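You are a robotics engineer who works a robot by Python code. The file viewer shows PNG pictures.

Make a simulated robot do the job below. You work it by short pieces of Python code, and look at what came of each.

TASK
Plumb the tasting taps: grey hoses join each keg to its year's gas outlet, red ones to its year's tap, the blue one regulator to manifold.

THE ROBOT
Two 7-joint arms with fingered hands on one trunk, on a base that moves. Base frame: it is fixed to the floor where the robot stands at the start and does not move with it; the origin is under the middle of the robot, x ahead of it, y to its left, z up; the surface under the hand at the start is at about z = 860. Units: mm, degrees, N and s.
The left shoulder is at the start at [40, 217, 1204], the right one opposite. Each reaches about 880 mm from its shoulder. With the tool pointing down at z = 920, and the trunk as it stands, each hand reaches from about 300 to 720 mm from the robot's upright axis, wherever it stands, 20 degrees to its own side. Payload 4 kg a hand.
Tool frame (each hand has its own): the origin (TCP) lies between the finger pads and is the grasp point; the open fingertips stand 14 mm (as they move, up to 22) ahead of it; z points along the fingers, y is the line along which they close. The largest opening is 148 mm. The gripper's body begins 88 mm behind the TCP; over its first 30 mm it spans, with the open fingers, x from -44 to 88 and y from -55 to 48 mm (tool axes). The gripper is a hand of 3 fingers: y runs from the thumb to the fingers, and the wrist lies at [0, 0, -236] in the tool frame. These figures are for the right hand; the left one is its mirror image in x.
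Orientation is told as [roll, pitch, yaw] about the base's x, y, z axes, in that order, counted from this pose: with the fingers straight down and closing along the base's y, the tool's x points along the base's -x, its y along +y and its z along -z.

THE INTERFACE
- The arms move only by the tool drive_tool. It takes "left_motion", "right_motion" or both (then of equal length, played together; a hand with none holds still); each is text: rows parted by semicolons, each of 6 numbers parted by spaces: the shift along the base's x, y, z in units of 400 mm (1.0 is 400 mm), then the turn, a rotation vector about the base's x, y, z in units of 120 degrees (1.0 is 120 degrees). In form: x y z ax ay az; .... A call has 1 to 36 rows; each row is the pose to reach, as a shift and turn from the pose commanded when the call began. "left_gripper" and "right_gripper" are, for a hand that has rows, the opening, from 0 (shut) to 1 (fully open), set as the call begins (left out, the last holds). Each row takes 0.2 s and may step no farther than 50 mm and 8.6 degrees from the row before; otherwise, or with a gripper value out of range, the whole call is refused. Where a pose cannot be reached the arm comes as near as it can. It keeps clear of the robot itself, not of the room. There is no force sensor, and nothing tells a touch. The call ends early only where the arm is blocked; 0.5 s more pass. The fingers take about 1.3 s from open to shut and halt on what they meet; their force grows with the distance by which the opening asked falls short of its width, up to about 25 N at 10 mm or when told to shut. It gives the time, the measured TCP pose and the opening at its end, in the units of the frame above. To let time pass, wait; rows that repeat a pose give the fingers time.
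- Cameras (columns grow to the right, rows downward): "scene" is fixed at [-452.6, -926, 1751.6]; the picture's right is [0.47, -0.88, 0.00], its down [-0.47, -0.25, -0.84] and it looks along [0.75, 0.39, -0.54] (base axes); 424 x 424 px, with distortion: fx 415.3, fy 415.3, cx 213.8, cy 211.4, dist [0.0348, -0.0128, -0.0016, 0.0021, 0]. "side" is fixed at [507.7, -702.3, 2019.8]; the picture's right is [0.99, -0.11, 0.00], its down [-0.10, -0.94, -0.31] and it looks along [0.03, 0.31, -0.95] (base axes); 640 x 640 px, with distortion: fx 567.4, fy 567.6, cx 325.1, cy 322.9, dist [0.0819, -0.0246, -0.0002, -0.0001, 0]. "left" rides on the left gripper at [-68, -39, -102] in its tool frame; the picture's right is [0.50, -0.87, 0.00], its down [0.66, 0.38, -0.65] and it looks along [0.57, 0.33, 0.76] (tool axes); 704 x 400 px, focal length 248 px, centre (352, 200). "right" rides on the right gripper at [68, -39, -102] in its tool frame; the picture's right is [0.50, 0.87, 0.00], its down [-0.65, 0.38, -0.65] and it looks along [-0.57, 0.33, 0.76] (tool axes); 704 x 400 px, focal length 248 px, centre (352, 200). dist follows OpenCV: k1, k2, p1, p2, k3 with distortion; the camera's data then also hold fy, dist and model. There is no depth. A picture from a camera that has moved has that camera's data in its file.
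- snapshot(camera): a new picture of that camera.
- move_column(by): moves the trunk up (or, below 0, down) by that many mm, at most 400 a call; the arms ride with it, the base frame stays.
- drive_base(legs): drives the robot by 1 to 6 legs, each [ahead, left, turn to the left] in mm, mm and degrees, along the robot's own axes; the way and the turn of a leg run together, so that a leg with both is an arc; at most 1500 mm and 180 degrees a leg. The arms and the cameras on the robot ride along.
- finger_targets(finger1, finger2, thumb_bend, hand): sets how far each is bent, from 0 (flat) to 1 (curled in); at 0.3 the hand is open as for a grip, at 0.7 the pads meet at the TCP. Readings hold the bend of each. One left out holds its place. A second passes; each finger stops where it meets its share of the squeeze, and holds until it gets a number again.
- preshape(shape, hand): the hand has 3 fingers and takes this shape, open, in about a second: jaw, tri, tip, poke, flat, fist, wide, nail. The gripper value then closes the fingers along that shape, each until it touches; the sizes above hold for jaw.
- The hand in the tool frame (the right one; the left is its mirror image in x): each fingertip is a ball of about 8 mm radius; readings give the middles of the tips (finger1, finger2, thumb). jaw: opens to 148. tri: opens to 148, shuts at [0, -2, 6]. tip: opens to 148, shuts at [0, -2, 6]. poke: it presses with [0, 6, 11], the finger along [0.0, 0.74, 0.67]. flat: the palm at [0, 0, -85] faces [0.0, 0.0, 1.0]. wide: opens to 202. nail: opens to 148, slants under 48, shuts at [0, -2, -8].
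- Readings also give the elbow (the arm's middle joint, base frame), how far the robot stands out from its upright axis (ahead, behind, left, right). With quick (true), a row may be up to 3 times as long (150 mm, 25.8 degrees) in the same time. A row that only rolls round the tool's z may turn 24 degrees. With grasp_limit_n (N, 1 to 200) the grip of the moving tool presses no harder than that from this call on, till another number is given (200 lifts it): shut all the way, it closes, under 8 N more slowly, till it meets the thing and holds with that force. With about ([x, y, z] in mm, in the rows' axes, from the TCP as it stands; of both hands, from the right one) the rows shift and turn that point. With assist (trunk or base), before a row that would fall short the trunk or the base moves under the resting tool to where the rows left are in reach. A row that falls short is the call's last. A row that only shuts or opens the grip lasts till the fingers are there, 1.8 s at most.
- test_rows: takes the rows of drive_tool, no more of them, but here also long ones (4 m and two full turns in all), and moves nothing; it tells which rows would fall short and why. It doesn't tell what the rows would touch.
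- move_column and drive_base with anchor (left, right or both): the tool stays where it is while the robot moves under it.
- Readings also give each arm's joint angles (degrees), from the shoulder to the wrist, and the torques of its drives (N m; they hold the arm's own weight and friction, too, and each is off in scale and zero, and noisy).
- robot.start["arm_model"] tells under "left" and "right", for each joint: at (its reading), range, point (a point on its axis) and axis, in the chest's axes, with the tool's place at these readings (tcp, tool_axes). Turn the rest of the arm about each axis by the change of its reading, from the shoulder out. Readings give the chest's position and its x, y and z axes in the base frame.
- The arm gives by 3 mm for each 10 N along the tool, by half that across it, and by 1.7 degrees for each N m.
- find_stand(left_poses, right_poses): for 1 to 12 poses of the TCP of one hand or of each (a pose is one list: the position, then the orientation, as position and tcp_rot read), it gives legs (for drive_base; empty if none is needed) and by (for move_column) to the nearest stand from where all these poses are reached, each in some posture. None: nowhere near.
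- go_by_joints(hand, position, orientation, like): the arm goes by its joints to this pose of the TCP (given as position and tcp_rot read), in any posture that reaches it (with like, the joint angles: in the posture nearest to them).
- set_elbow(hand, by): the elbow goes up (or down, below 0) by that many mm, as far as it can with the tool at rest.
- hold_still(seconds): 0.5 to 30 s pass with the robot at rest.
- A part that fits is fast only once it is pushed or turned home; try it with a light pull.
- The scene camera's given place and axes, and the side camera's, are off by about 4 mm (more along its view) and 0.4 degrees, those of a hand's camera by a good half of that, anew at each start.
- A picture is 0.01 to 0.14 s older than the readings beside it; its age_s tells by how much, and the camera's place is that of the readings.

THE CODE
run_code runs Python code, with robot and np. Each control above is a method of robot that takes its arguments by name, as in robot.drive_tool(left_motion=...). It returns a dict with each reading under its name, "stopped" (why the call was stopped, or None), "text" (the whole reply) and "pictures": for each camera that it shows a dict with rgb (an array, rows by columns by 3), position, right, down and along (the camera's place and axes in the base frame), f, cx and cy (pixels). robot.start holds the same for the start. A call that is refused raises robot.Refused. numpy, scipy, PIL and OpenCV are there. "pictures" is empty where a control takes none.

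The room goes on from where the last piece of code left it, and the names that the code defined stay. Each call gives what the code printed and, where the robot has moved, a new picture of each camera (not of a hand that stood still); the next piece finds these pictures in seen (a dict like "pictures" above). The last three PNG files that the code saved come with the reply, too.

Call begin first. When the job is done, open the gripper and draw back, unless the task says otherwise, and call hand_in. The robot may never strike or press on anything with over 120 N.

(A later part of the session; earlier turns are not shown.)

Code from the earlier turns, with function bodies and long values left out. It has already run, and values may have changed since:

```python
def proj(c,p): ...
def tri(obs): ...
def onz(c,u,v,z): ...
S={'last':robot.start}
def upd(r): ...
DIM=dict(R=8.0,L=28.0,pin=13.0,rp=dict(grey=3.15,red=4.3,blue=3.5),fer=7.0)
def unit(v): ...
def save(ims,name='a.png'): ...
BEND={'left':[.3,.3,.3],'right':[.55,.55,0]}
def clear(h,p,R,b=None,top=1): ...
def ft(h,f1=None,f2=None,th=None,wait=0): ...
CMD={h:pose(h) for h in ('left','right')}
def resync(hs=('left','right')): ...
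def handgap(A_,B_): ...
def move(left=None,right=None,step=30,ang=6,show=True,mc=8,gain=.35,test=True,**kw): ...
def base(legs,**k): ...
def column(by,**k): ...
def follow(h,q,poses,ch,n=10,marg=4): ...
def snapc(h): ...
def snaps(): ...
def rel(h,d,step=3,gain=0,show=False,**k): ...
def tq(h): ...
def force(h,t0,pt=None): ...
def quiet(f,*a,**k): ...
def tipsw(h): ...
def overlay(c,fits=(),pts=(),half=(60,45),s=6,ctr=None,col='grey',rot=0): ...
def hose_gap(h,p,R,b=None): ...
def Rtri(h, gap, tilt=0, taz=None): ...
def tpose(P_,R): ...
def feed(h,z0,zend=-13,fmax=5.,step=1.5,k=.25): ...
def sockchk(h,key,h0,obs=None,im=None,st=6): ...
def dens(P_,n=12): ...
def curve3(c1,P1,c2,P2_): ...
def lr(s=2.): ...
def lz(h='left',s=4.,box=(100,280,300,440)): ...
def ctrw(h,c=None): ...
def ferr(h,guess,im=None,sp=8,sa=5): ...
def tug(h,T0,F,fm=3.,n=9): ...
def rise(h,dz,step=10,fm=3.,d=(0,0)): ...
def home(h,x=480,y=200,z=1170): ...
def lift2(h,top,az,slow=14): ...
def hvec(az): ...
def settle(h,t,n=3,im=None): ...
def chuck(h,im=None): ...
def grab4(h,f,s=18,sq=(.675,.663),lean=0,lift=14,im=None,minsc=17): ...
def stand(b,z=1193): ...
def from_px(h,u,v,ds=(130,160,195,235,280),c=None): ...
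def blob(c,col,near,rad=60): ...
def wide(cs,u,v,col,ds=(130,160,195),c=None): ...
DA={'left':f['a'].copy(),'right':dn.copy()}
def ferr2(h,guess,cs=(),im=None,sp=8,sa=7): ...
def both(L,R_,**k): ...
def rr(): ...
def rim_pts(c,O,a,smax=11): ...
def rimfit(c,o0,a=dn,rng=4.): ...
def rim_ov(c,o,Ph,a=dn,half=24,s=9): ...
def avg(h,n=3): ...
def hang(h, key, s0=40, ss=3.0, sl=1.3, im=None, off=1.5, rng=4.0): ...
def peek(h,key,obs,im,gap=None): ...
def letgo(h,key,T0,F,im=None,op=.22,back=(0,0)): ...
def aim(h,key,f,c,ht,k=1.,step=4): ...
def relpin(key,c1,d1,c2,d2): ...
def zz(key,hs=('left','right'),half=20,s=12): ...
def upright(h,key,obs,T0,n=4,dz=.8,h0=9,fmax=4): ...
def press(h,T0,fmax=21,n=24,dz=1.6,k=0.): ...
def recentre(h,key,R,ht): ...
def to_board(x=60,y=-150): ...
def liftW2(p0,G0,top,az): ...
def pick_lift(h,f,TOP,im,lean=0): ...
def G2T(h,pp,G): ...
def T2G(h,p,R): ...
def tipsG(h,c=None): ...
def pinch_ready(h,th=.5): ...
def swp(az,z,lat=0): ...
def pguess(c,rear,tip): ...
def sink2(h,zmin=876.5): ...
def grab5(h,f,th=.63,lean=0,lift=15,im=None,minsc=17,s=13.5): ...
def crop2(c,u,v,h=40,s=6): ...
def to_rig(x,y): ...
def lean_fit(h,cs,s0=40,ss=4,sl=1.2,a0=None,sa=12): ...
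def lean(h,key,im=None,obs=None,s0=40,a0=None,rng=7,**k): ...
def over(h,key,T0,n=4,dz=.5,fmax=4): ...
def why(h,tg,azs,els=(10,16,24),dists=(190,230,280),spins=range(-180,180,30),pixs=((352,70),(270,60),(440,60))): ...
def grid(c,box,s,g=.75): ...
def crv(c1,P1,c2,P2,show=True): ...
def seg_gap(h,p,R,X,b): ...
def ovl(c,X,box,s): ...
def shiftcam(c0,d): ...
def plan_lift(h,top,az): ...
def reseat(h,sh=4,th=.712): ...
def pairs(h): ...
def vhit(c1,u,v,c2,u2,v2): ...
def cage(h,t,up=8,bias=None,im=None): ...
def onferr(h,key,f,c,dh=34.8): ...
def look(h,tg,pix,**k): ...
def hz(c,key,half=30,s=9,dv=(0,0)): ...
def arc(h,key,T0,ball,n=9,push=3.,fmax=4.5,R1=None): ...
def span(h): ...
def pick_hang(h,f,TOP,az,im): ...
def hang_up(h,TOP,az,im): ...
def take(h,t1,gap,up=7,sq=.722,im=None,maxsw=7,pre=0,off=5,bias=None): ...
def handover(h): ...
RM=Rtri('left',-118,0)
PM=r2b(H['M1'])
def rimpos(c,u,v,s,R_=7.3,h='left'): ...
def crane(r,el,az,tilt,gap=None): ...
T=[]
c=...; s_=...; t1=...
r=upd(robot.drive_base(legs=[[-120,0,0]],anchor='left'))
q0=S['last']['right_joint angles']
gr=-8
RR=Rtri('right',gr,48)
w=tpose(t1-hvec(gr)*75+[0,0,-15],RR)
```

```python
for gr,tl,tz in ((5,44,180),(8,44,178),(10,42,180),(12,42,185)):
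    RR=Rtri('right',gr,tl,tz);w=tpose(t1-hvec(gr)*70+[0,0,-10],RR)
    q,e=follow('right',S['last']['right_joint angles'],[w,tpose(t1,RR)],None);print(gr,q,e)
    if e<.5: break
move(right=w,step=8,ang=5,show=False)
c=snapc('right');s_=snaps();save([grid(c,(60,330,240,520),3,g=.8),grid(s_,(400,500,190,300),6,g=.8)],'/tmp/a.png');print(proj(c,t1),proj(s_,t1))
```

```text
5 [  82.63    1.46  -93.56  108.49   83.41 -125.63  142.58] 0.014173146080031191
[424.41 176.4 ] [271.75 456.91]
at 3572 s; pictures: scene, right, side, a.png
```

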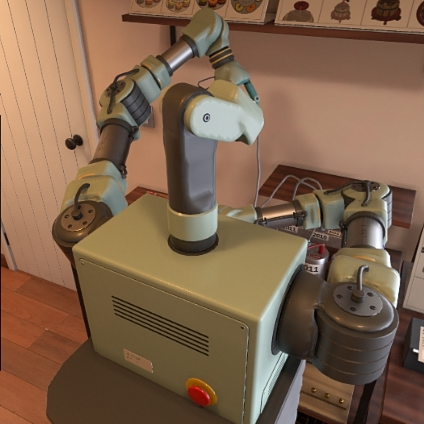

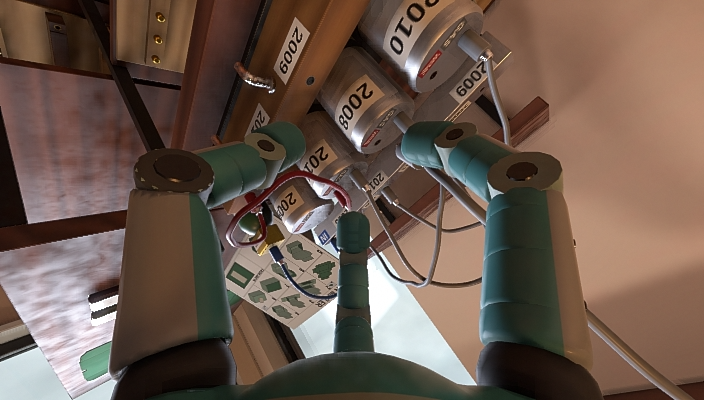

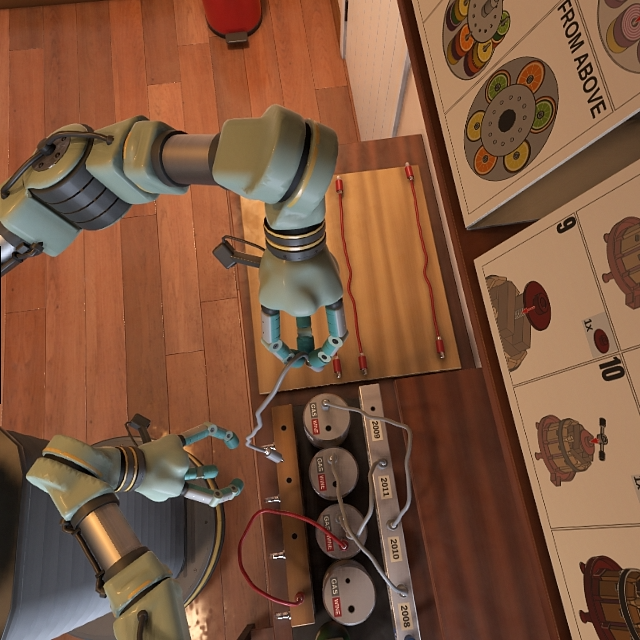

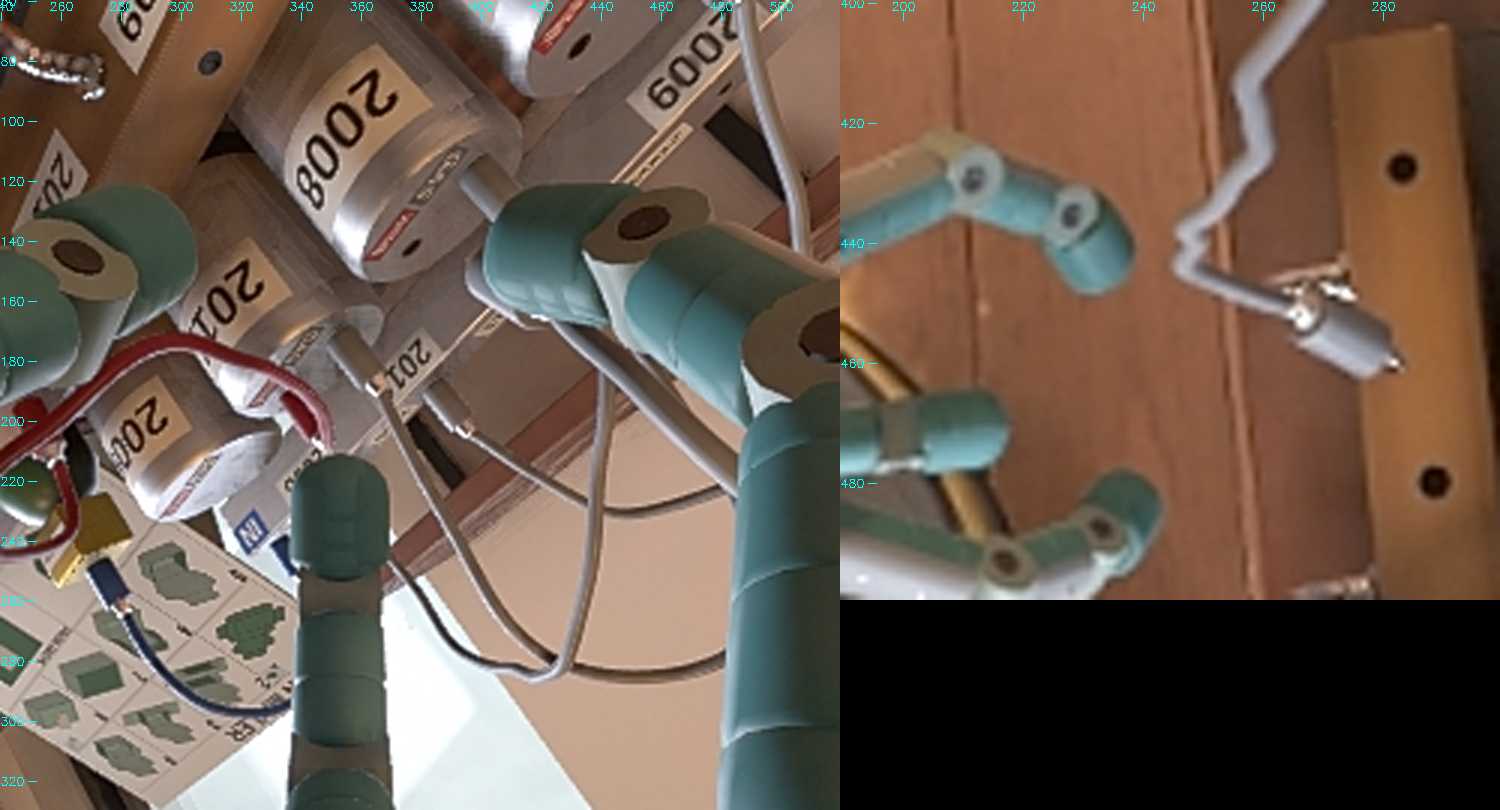

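```python
ft('right',.5,.5,.52)
t1=onz(s_,266,451,1100);print(t1)
move(right=tpose(t1+[-50,3,-3],RR),step=6,show=False);move(right=tpose(t1+[-16,4,10],RR),step=4,show=False)
s_=snaps();im=[];DA['right']=unit([.6,-.35,-.72])
t1,f,c=ferr2('right',t1,cs=[s_],sp=4,sa=6,im=im)
im.append(overlay(s_,[f],half=(40,40),s=6));im.append(grid(c,(100,260,280,440),3,g=.8))
save(im,'/tmp/a.png')
```

```text
[ 423.52 -600.49 1100.  ]
  top [ 420.6 -600.6 1098.4] tool [-4.   1.3 22.6] a [ 0.56 -0.35 -0.75] sc 28 t 3578.0
at 3578 s; pictures: scene, right, side, a.png
```

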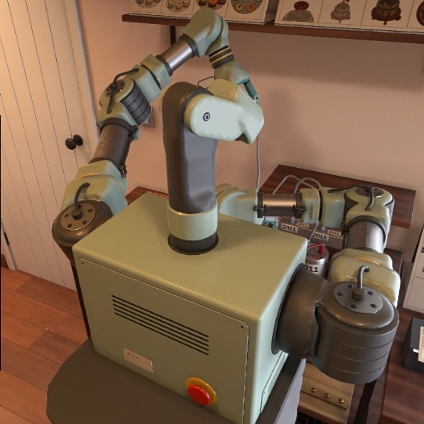

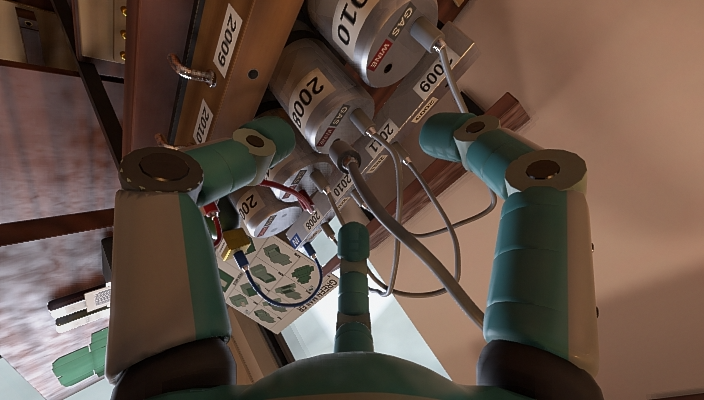

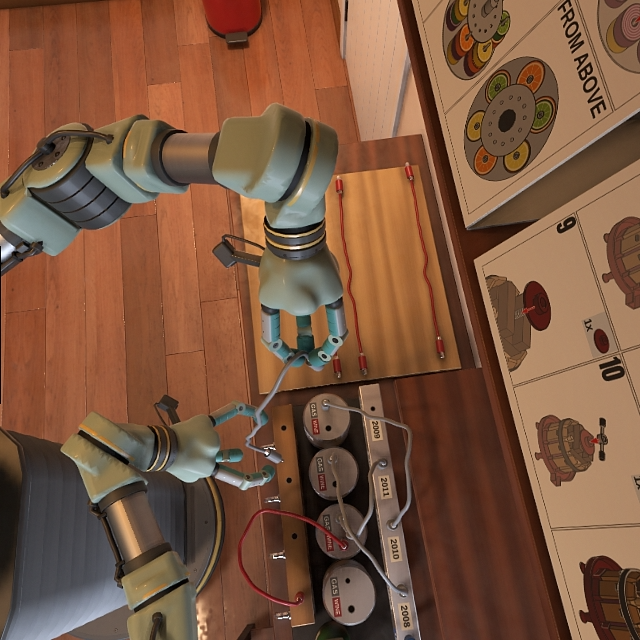

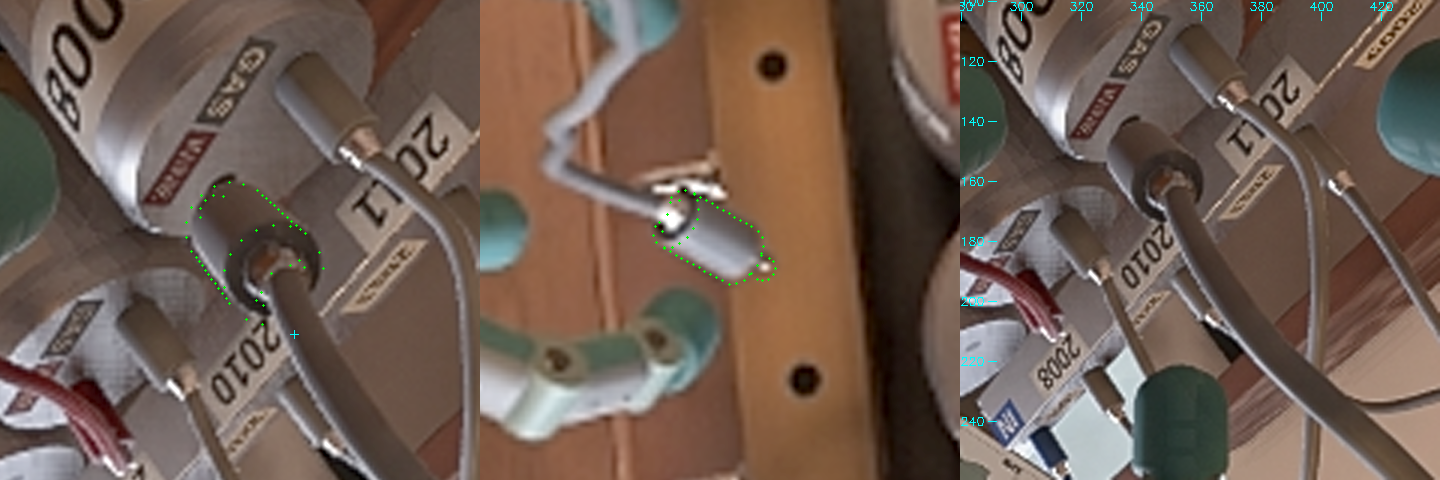

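```python
h='right';e2=CMD[h][1]@np.array([-.866,.5,0])
quiet(rel,h,t1-DA[h]*5.5-e2*4-ctrw(h),step=3)
s_=snaps();im=[]
t1,f,c=ferr2('right',t1,cs=[s_],sp=3,sa=4,im=im)
d=t1-DA[h]*5.5-e2*4-ctrw(h);print(d);quiet(rel,h,d,step=2)
ft(h,.66,.58,.66);ft(h,.697,None,.692);im.append(lz(h,s=3,box=(100,260,290,420)));im.append(grid(snaps(),(425,475,240,290),8,g=.8))
save(im,'/tmp/a.png')
```

```text
top [ 419.8 -600.1 1098.2] tool [-6.6 -0.1 12.5] a [ 0.58 -0.34 -0.74] sc 28 t 3579.1
[-0.11 -1.77 -2.31]
[[9, 5, 6], [-28, 16, 6], [0, -10, 6]]
at 3582 s; pictures: scene, right, side, a.png
```

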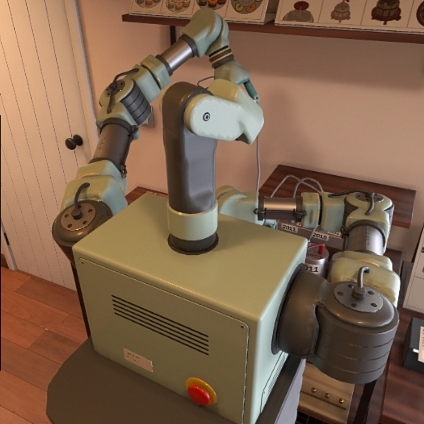

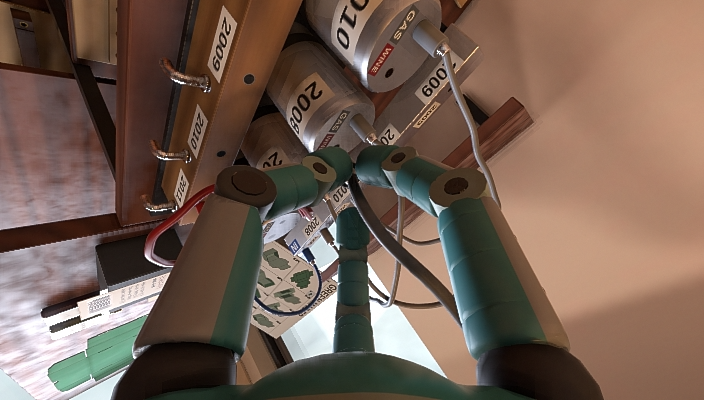

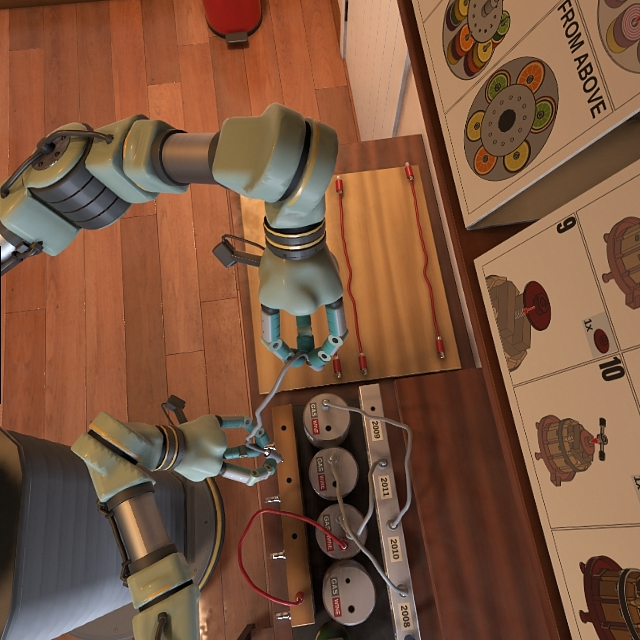

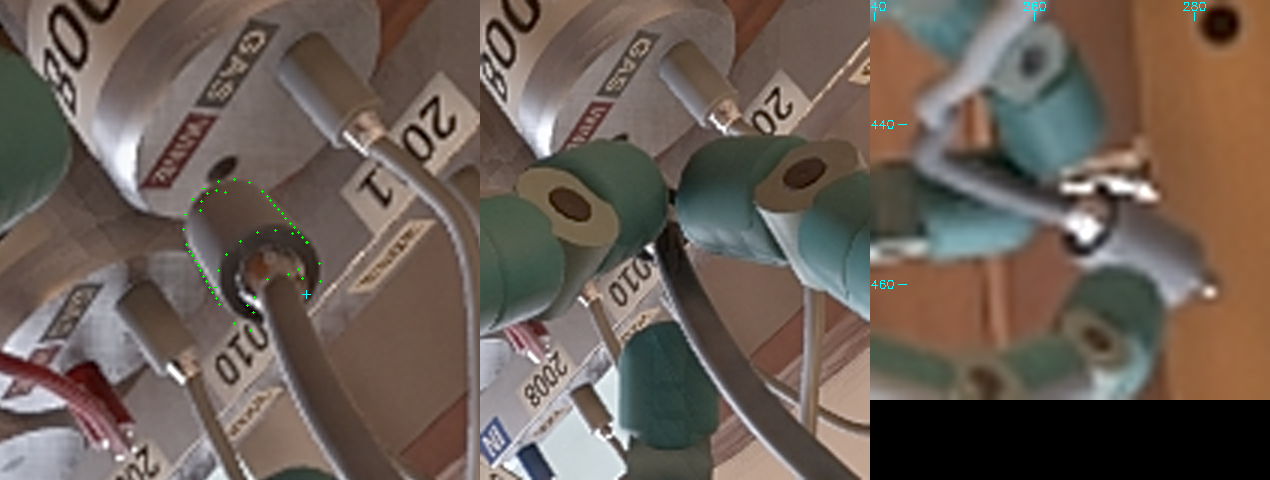

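```python
quiet(rel,h,e2*2.5,step=1.5)
ft(h,None,.66,None);ft(h,.722,.722,None);ft(h,None,None,.71);BEND[h]=[.68]*3;print(pairs(h),S['last']['right_fingertips'])
im=[lz(h,s=3,box=(100,260,290,420)),grid(snaps(),(425,475,240,290),8,g=.8)]
save(im,'/tmp/a.png')
```

```text
[18.6, 15.3, 17.3] [[8.7, 3.1, 6.0], [-9.8, 5.1, 5.7], [-0.2, -9.3, 6.5]]
[[9, 3, 6], [-10, 5, 6], [0, -9, 6]]
at 3585 s; pictures: scene, side, a.png
```

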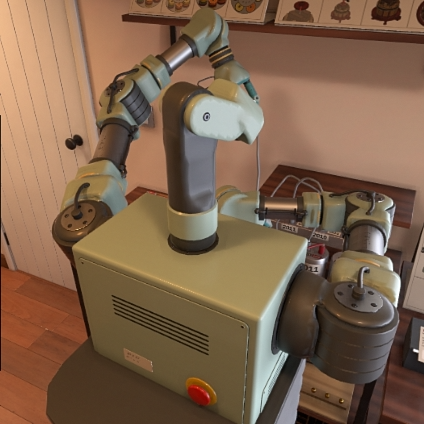

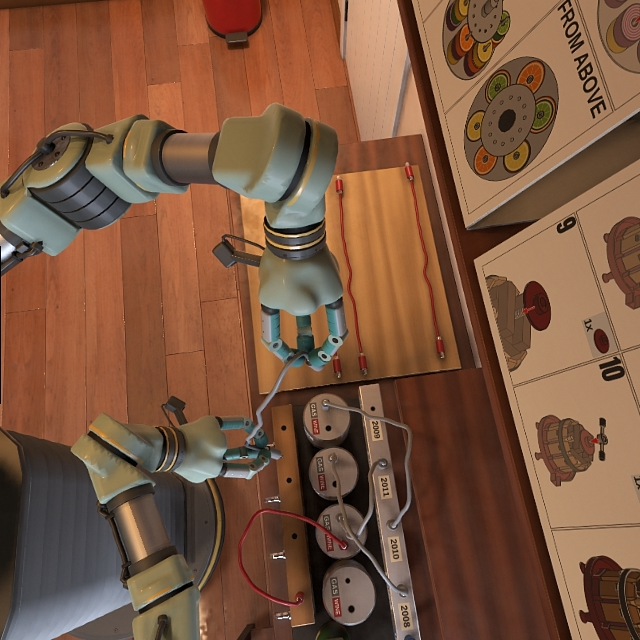

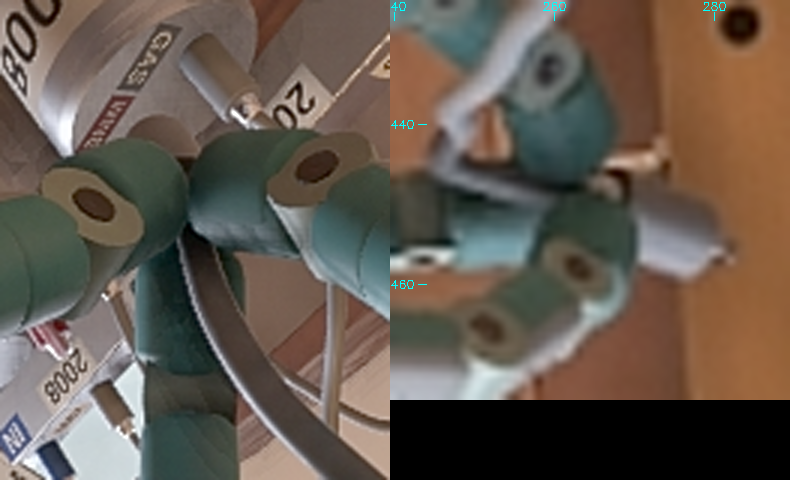

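```python
W1=(tpose([480,-520,1365],Rtri('left',-90,28)),tpose([400,-690,1200],Rtri('right',25,35)))
W2=(tpose([440,-515,1320],Rtri('left',-95,18)),tpose([395,-745,1335],Rtri('right',55,15)))
print(follow('left',S['last']['left_joint angles'],[w[0] for w in (W1,W2)],None),follow('right',S['last']['right_joint angles'],[w[1] for w in (W1,W2)],None))
for w in (W1,W2): both(*w);print(pairs('left'),pairs('right'))
base([[120,-4,0.5]]);column(-80);print(ctrw('left'),ctrw('right'),pairs('left'),pairs('right'))
```

```text
(array([ 101.64,   35.16,  -68.22,   79.72,  159.51, -135.79,    9.35]), np.float64(0.6303469512485298)) (array([ 104.2 ,   24.48,  -66.18,   96.38,  148.57, -129.51,   68.29]), np.float64(0.010647353543287504))
  OFF left [-4.2   0.68 -0.1 ] 0.1
[19.2, 16.3, 17.0] [18.6, 15.5, 17.2]
  OFF left [-2.76 -1.35 -3.01] 0.2
[18.3, 15.6, 16.1] [18.6, 15.5, 17.2]
base [34.1, -692.7, 0.2] None
chest [39.8, -690.5, 1256.6] None
[ 554.55 -514.67 1240.9 ] [ 514.59 -743.13 1259.1 ] [18.3, 15.6, 16.1] [18.6, 15.5, 17.2]
at 3596 s; pictures: scene, right, left, side
```

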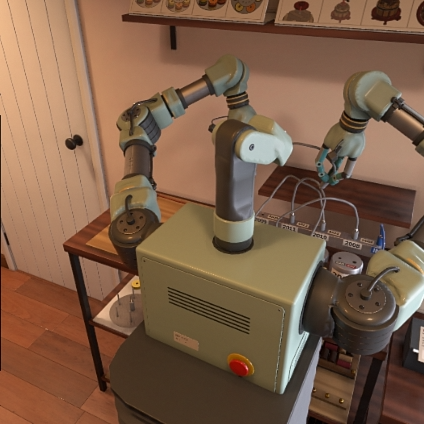

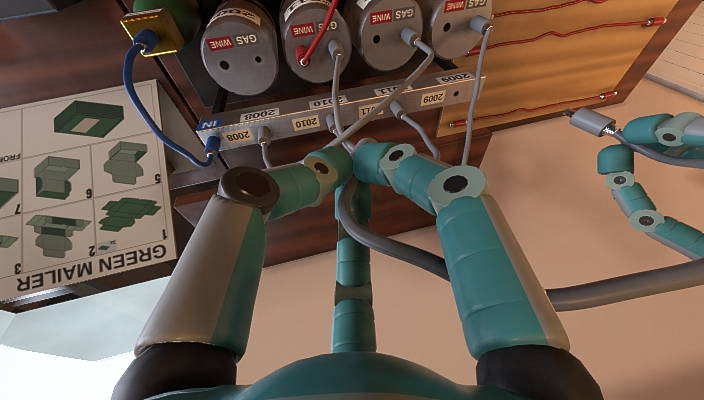

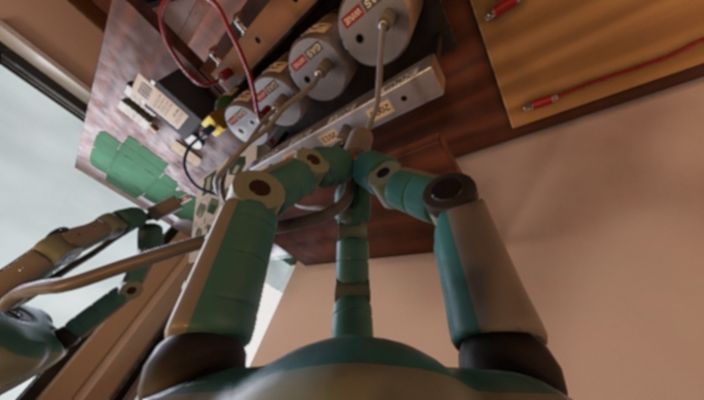

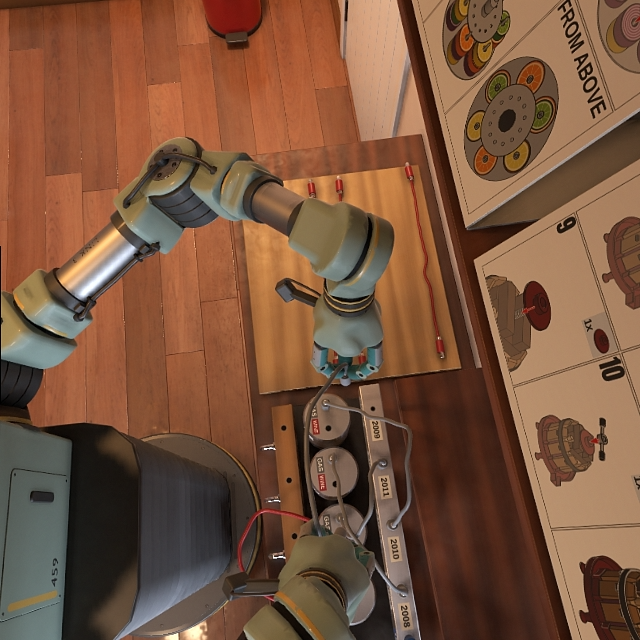

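```python
both(tpose(PM+[-8,10,150],RM),tpose([515,-755,1255],Rtri('right',62,15)),step=8)
move(left=tpose(PM+[-2,0,72],RM),step=5,show=False,mc=5)
print(pairs('left'),pairs('right'));upd(robot.hold_still(seconds=1))
im=[];DIM['R']=7.3
c,f,e=lean('left','M1',im,s0=43,rng=6)
cr=avg('right');im.append(hz(cr,'M1',half=26,s=10,dv=(8,8)));im.append(hz(c,'M1',half=26,s=10))
save(im,'/tmp/a.png')
```

```text
[18.3, 15.6, 16.1] [18.6, 15.5, 17.2]
   M1 rim-tip [-6.   1.3 14.2] tip [-5.5 -0.1 11.4] a [ 0.02 -0.05 -1.  ] s 45.8 lat [-0.2 -0.1 -0. ] sc 15.0 holes [4]
  hole px [453.4 108.6]
  hole px [355.3 131.5]
at 3604 s; pictures: scene, right, left, side, a.png
```

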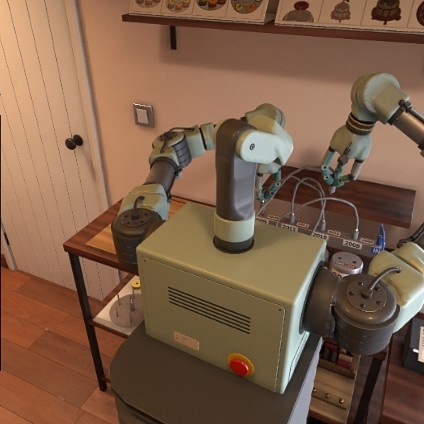

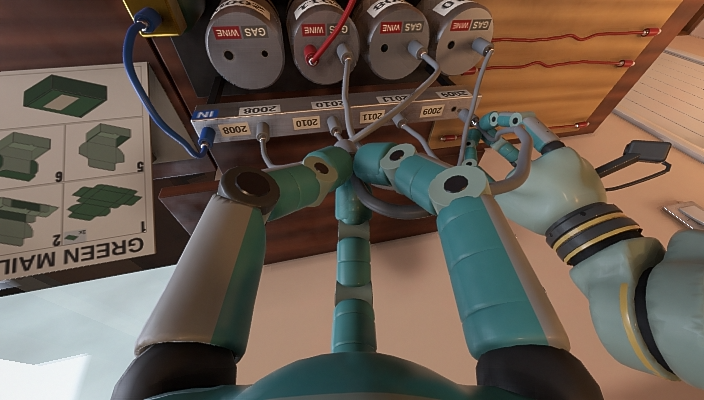

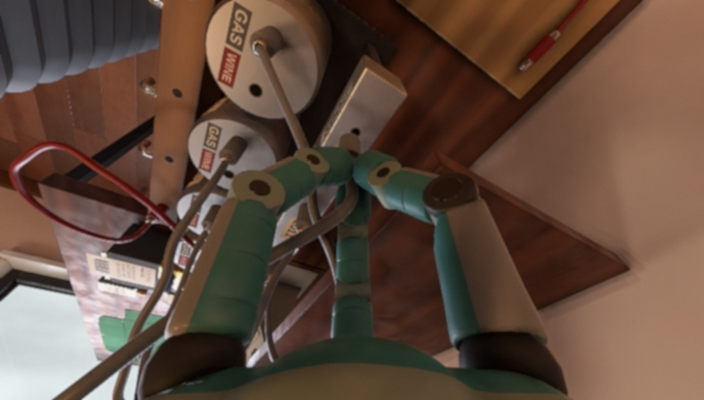

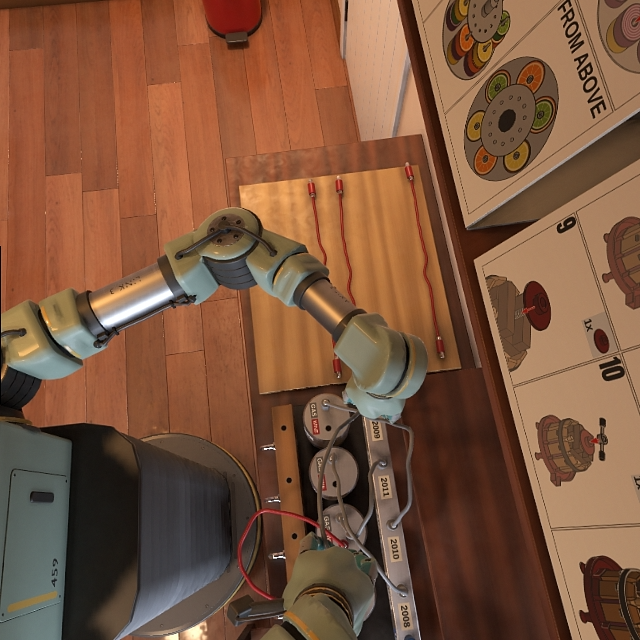

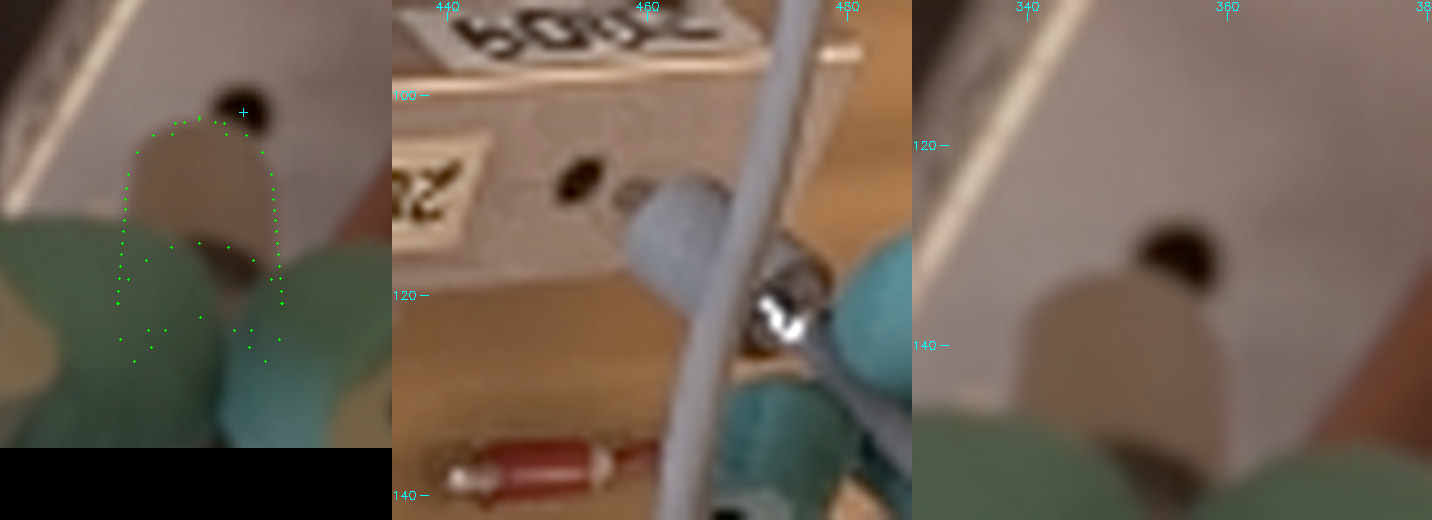

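```python
b=relpin('M1',c,np.array([-7,5.5]),cr,np.array([5.3,1.7]))
quiet(rel,'left',[-b[0],-b[1],-(b[2]-9)],step=2);upd(robot.hold_still(seconds=1))
c=avg('left');cr=avg('right');im=[hz(cr,'M1',half=22,s=12,dv=(6,6)),hz(c,'M1',half=22,s=12,dv=(0,6))]
save(im,'/tmp/a.png');print(ctrw('left',c)-PM)
```

```text
ball [-5.4 -0.9 14.3] [0.5 0.5]
  hole px [453.6 108.7]
  hole px [349.7 131.3]
[-0.83  3.65 64.89]
at 3606 s; pictures: scene, left, side, a.png
```

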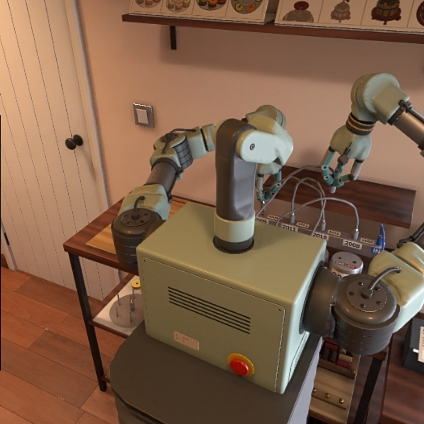

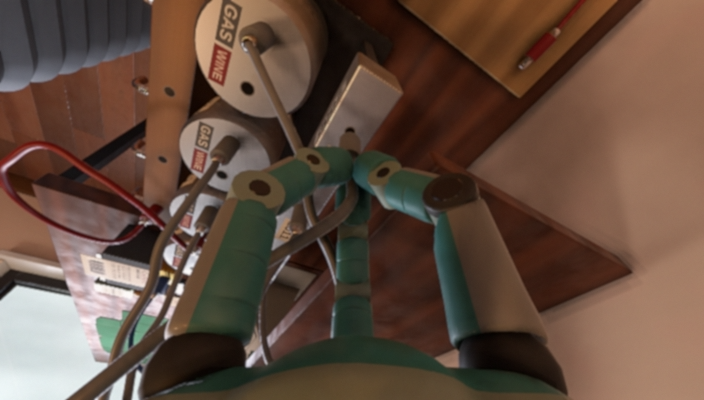

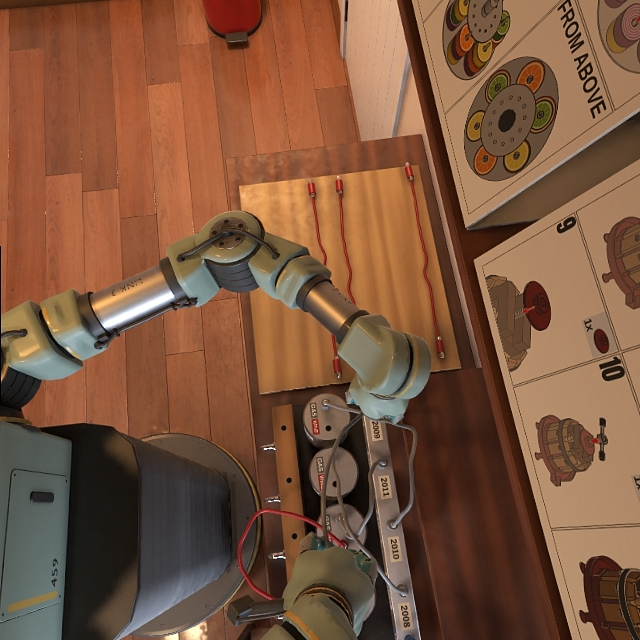

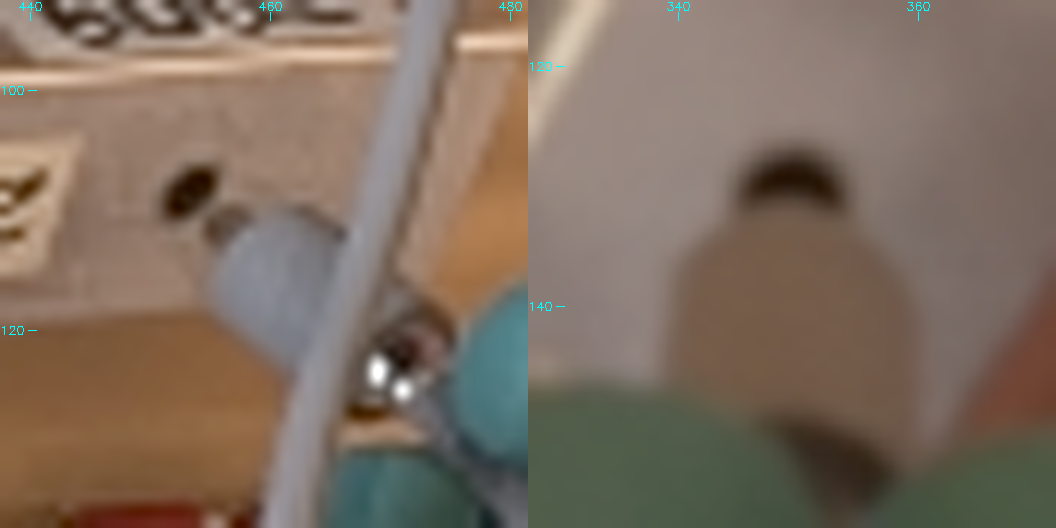

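```python
b=relpin('M1',c,np.array([-.3,4.0]),cr,np.array([3.5,3.2]))
quiet(rel,'left',[-b[0],-b[1],0],step=2)
z,F,T0=feed('left',b[2]-3.15,zend=-7,fmax=3,k=0)
c=avg('left');cr=avg('right');im=[hz(cr,'M1',half=22,s=12,dv=(6,6)),hz(c,'M1',half=22,s=12,dv=(0,6))]
save(im,'/tmp/a.png');print(ctrw('left',c)-PM,pairs('left'))
```

```text
ball [-0.3  0.9  9.5] [0.5 0.5]
[(np.float64(4.8), [0.3, -0.3, -0.4]), (np.float64(3.3), [0.1, -0.1, -0.1]), (np.float64(1.8), [-0.0, -0.1, -0.2]), (np.float64(0.3), [0.0, -0.1, -0.3]), (np.float64(-1.2), [0.5, -0.4, -0.1]), (np.float64(-2.7), [0.4, -0.3, 0.2]), (np.float64(-4.2), [0.4, -0.3, 0.5]), (np.float64(-5.7), [0.4, -0.1, 2.0]), (np.float64(-7.0), [0.1, -0.2, 2.5])]
  hole px [453.4 108.7]
  hole px [348.9 136.3]
[ 0.08  2.85 54.09] [18.3, 15.6, 16.1]
at 3612 s; pictures: scene, left, side, a.png
```

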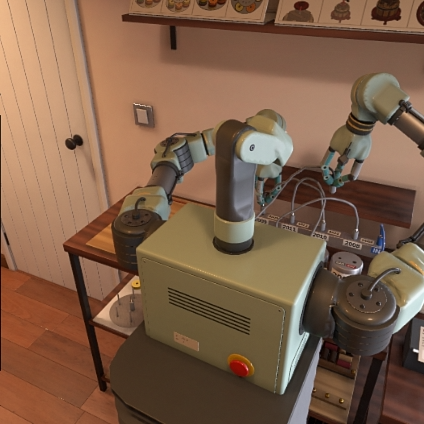

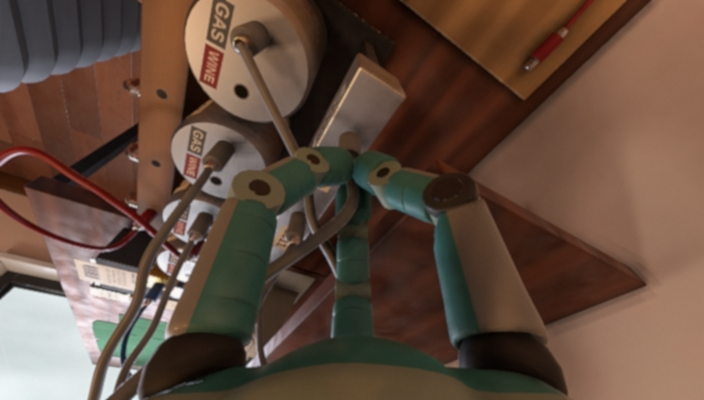

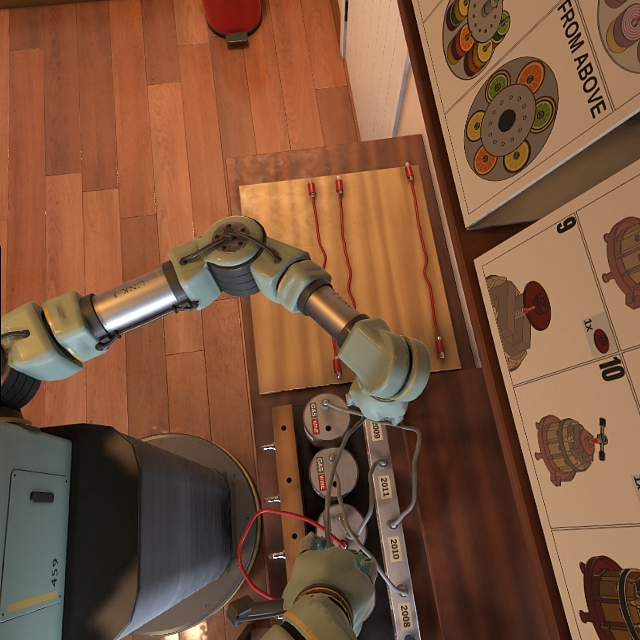

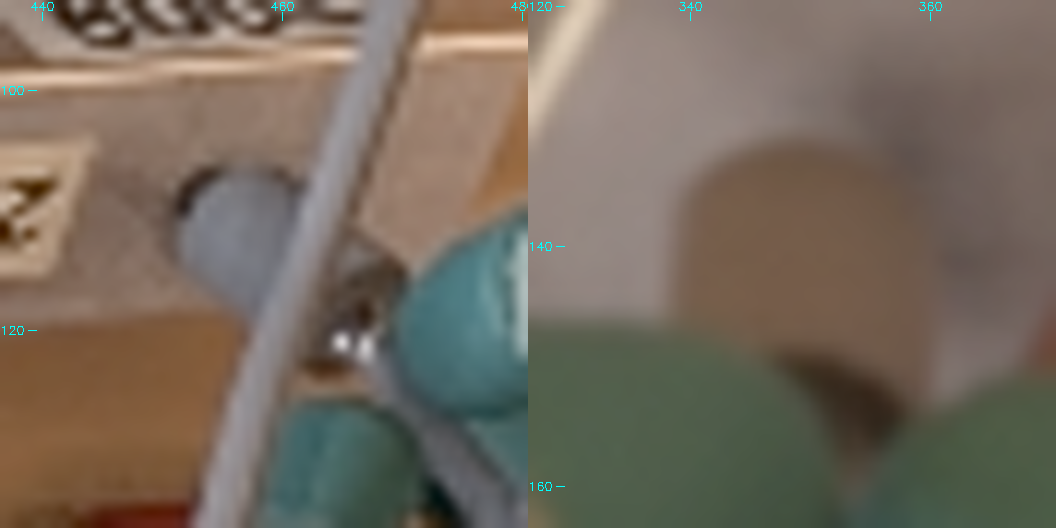

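```python
def slide_on(h,key,ht,gap,T0=None,b=.683):
    # ht: tips' height over the hole now; keeps the hose caged on the way down
    ft(h,b,b,b);T0=tq(h);log=[];z=ht;z1=gap+33.7+4.5
    while z>z1+.1:
        d=min(2,z-z1);quiet(rel,h,[0,0,-d]);z-=d;log.append(round(float(force(h,T0)[2]),1))
    print('  slide',log,pairs(h));return z
d=(PM-ctrw('left',c))*[1,1,0];quiet(rel,'left',d+[0,0,.3],step=1.5)
z=slide_on('left','M1',54.4,7.5)
c=avg('left');cr=avg('right');im=[hz(cr,'M1',half=22,s=12,dv=(8,8)),hz(c,'M1',half=26,s=10,dv=(0,16))]
save(im,'/tmp/a.png');print(ctrw('left',c)-PM,pairs('left'))
```

```text
slide [1.0, 2.0, 2.9, 4.5, 5.1] [23.2, 22.6, 20.5]
  hole px [453.5 108.7]
  hole px [351.4 137.9]
[-0.14 -0.05 47.02] [23.2, 22.6, 20.5]
at 3617 s; pictures: scene, left, side, a.png
```

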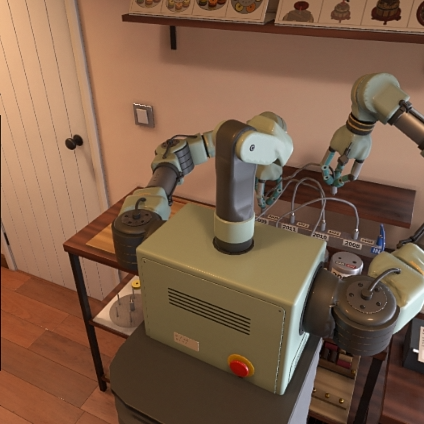

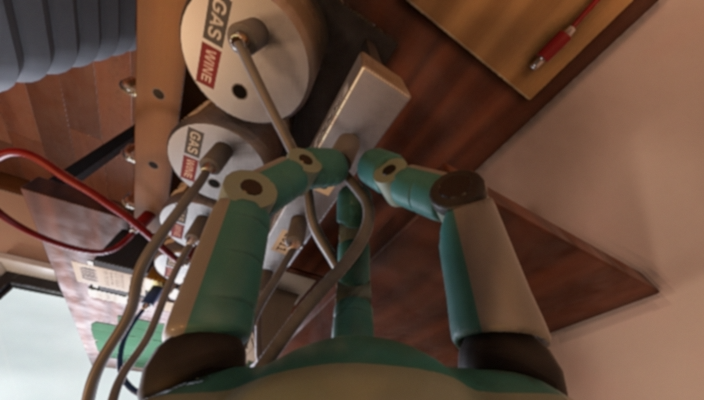

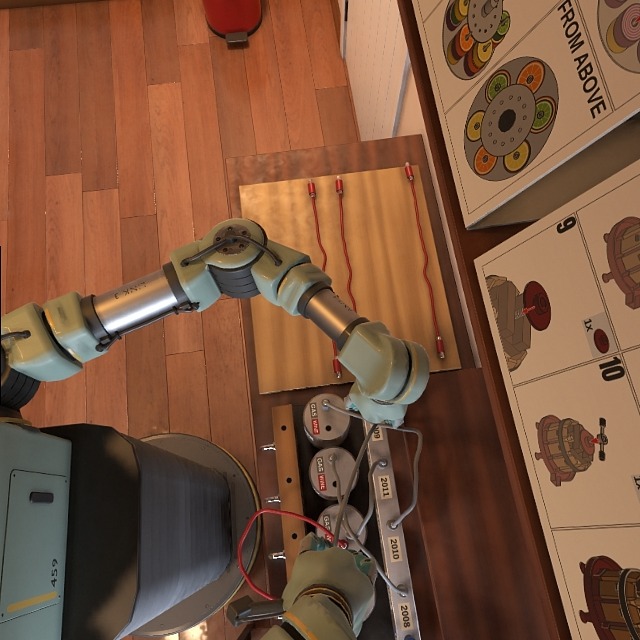

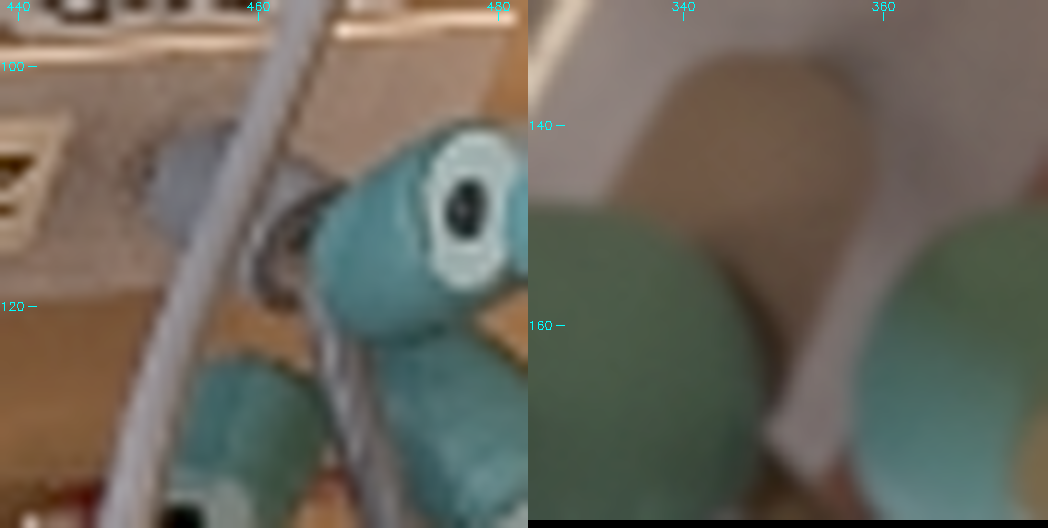

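```python
quiet(rel,'left',[0,0,1.5])
im=[];c,f=sockchk('left','M1',7.5,'right',im,st=12)
save(im,'/tmp/a.png');print(f['o']-f['a']*33.7-PM,tipsw('left')-ctrw('left'))
```

```text
M1 gap 7.0 a [ 0.23 -0.05 -0.97] sc 20 grip centre [-0.6  0.4 49. ] [[-12, 6, 4], [11, 4, 5], [0, -13, 6]]
[-8.89  1.44 39.58] [[-13.29  -0.05   1.69]
 [  7.98  -9.25   0.89]
 [  6.29  11.15   0.52]]
at 3617 s; pictures: scene, side, a.png
```

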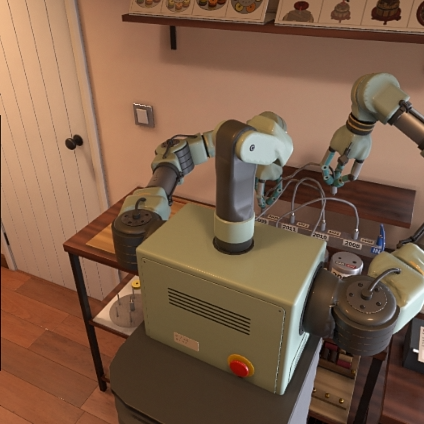

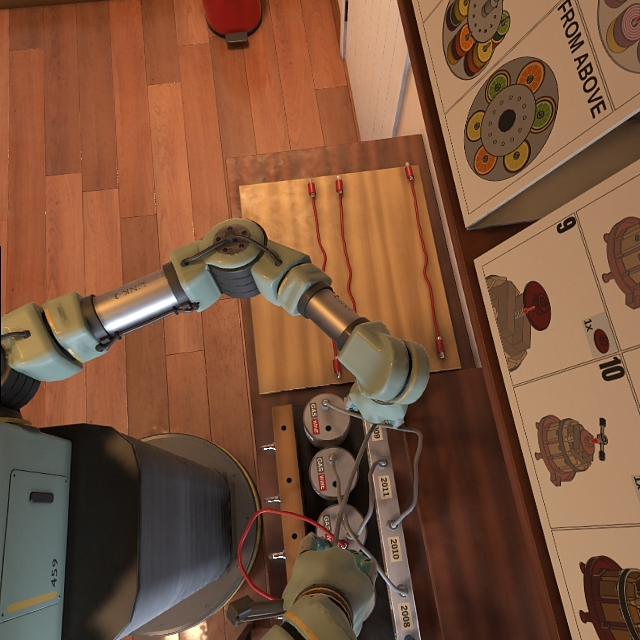

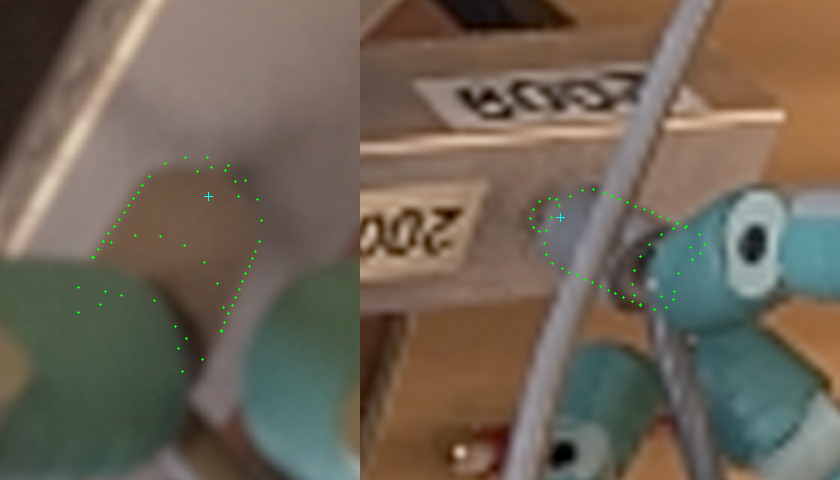

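```python
quiet(rel,'left',[2,0,1]);T0=tq('left')
ft('left',.70,.70,.697);ft('left',.72,.72,.71);print(pairs('left'),force('left',T0))
im=[];c,f=sockchk('left','M1',7.5,'right',im,st=12)
save(im,'/tmp/a.png');print(f['o']-f['a']*33.7-PM,tipsw('left')-ctrw('left'))
```

```text
[19.9, 17.3, 17.4] [ 0.66 -0.2   0.98]
   M1 gap 6.1 a [ 0.15  0.06 -0.99] sc 20 grip centre [ 1.8 -1.2 48.7] [[-10, 5, 6], [10, 5, 6], [0, -10, 7]]
[-5.44 -2.79 39.27] [[-10.86   0.47  -0.01]
 [  6.74  -8.82   0.29]
 [  4.48   8.38  -0.58]]
at 3619 s; pictures: scene, left, side, a.png
```

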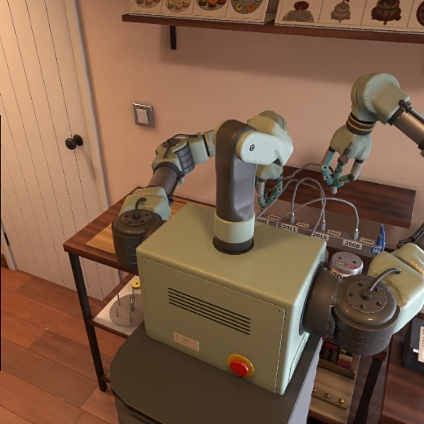

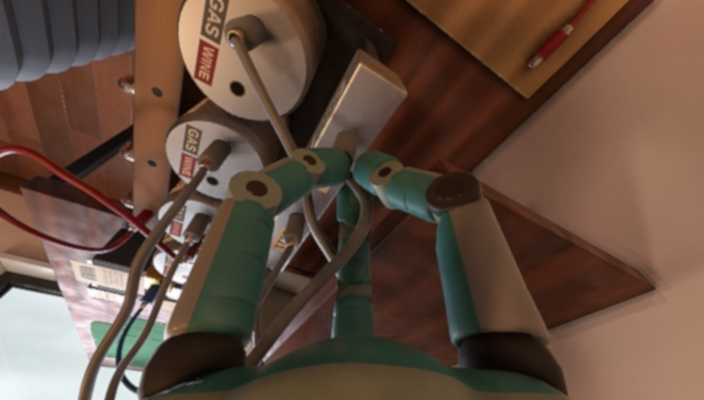

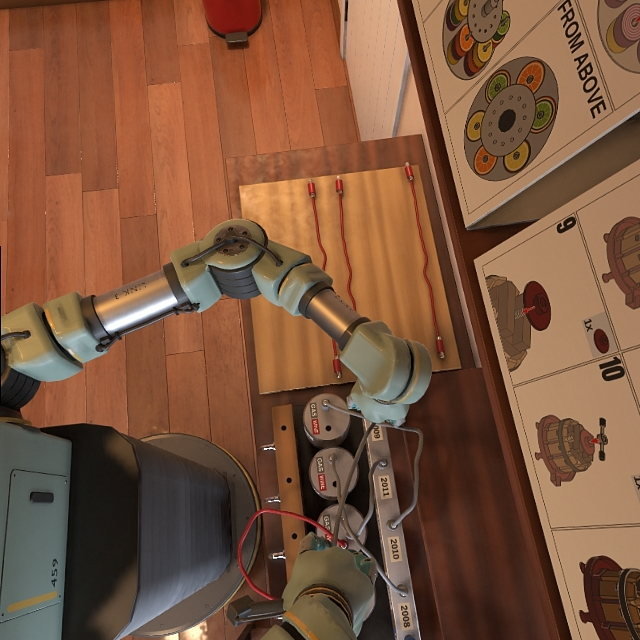

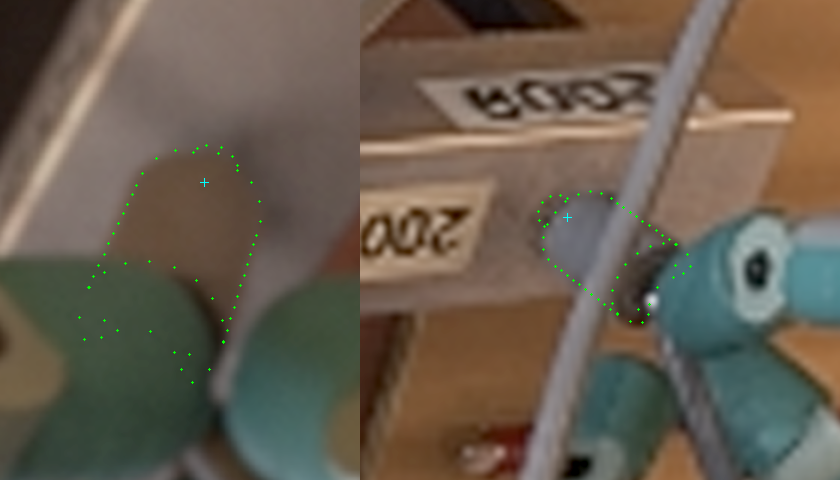

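```python
T0=tq('left');quiet(rel,'left',[6,3,0],step=1.5)
F=press('left',T0,fmax=7,dz=1.2)
im=[];c,f=sockchk('left','M1',6.5,'right',im,st=10)
save(im,'/tmp/a.png');print(f['o']-f['a']*33.7-PM,pairs('left'))
```

```text
press [0.4, 0.3, 1.8, 2.7, 3.1, 4.3, 5.0, 5.9, 6.5, 6.8, 4.2, 4.8, 6.6, 7.3] lat [-0.7  0.6]
   M1 gap 0.6 a [ 0.08 -0.07 -0.99] sc 18 grip centre [ 7.5  1.4 36.3] [[-10, 5, 6], [10, 4, 6], [0, -10, 7]]
[-2.09  2.53 34.12] [19.8, 17.3, 16.5]
at 3628 s; pictures: scene, left, side, a.png
```

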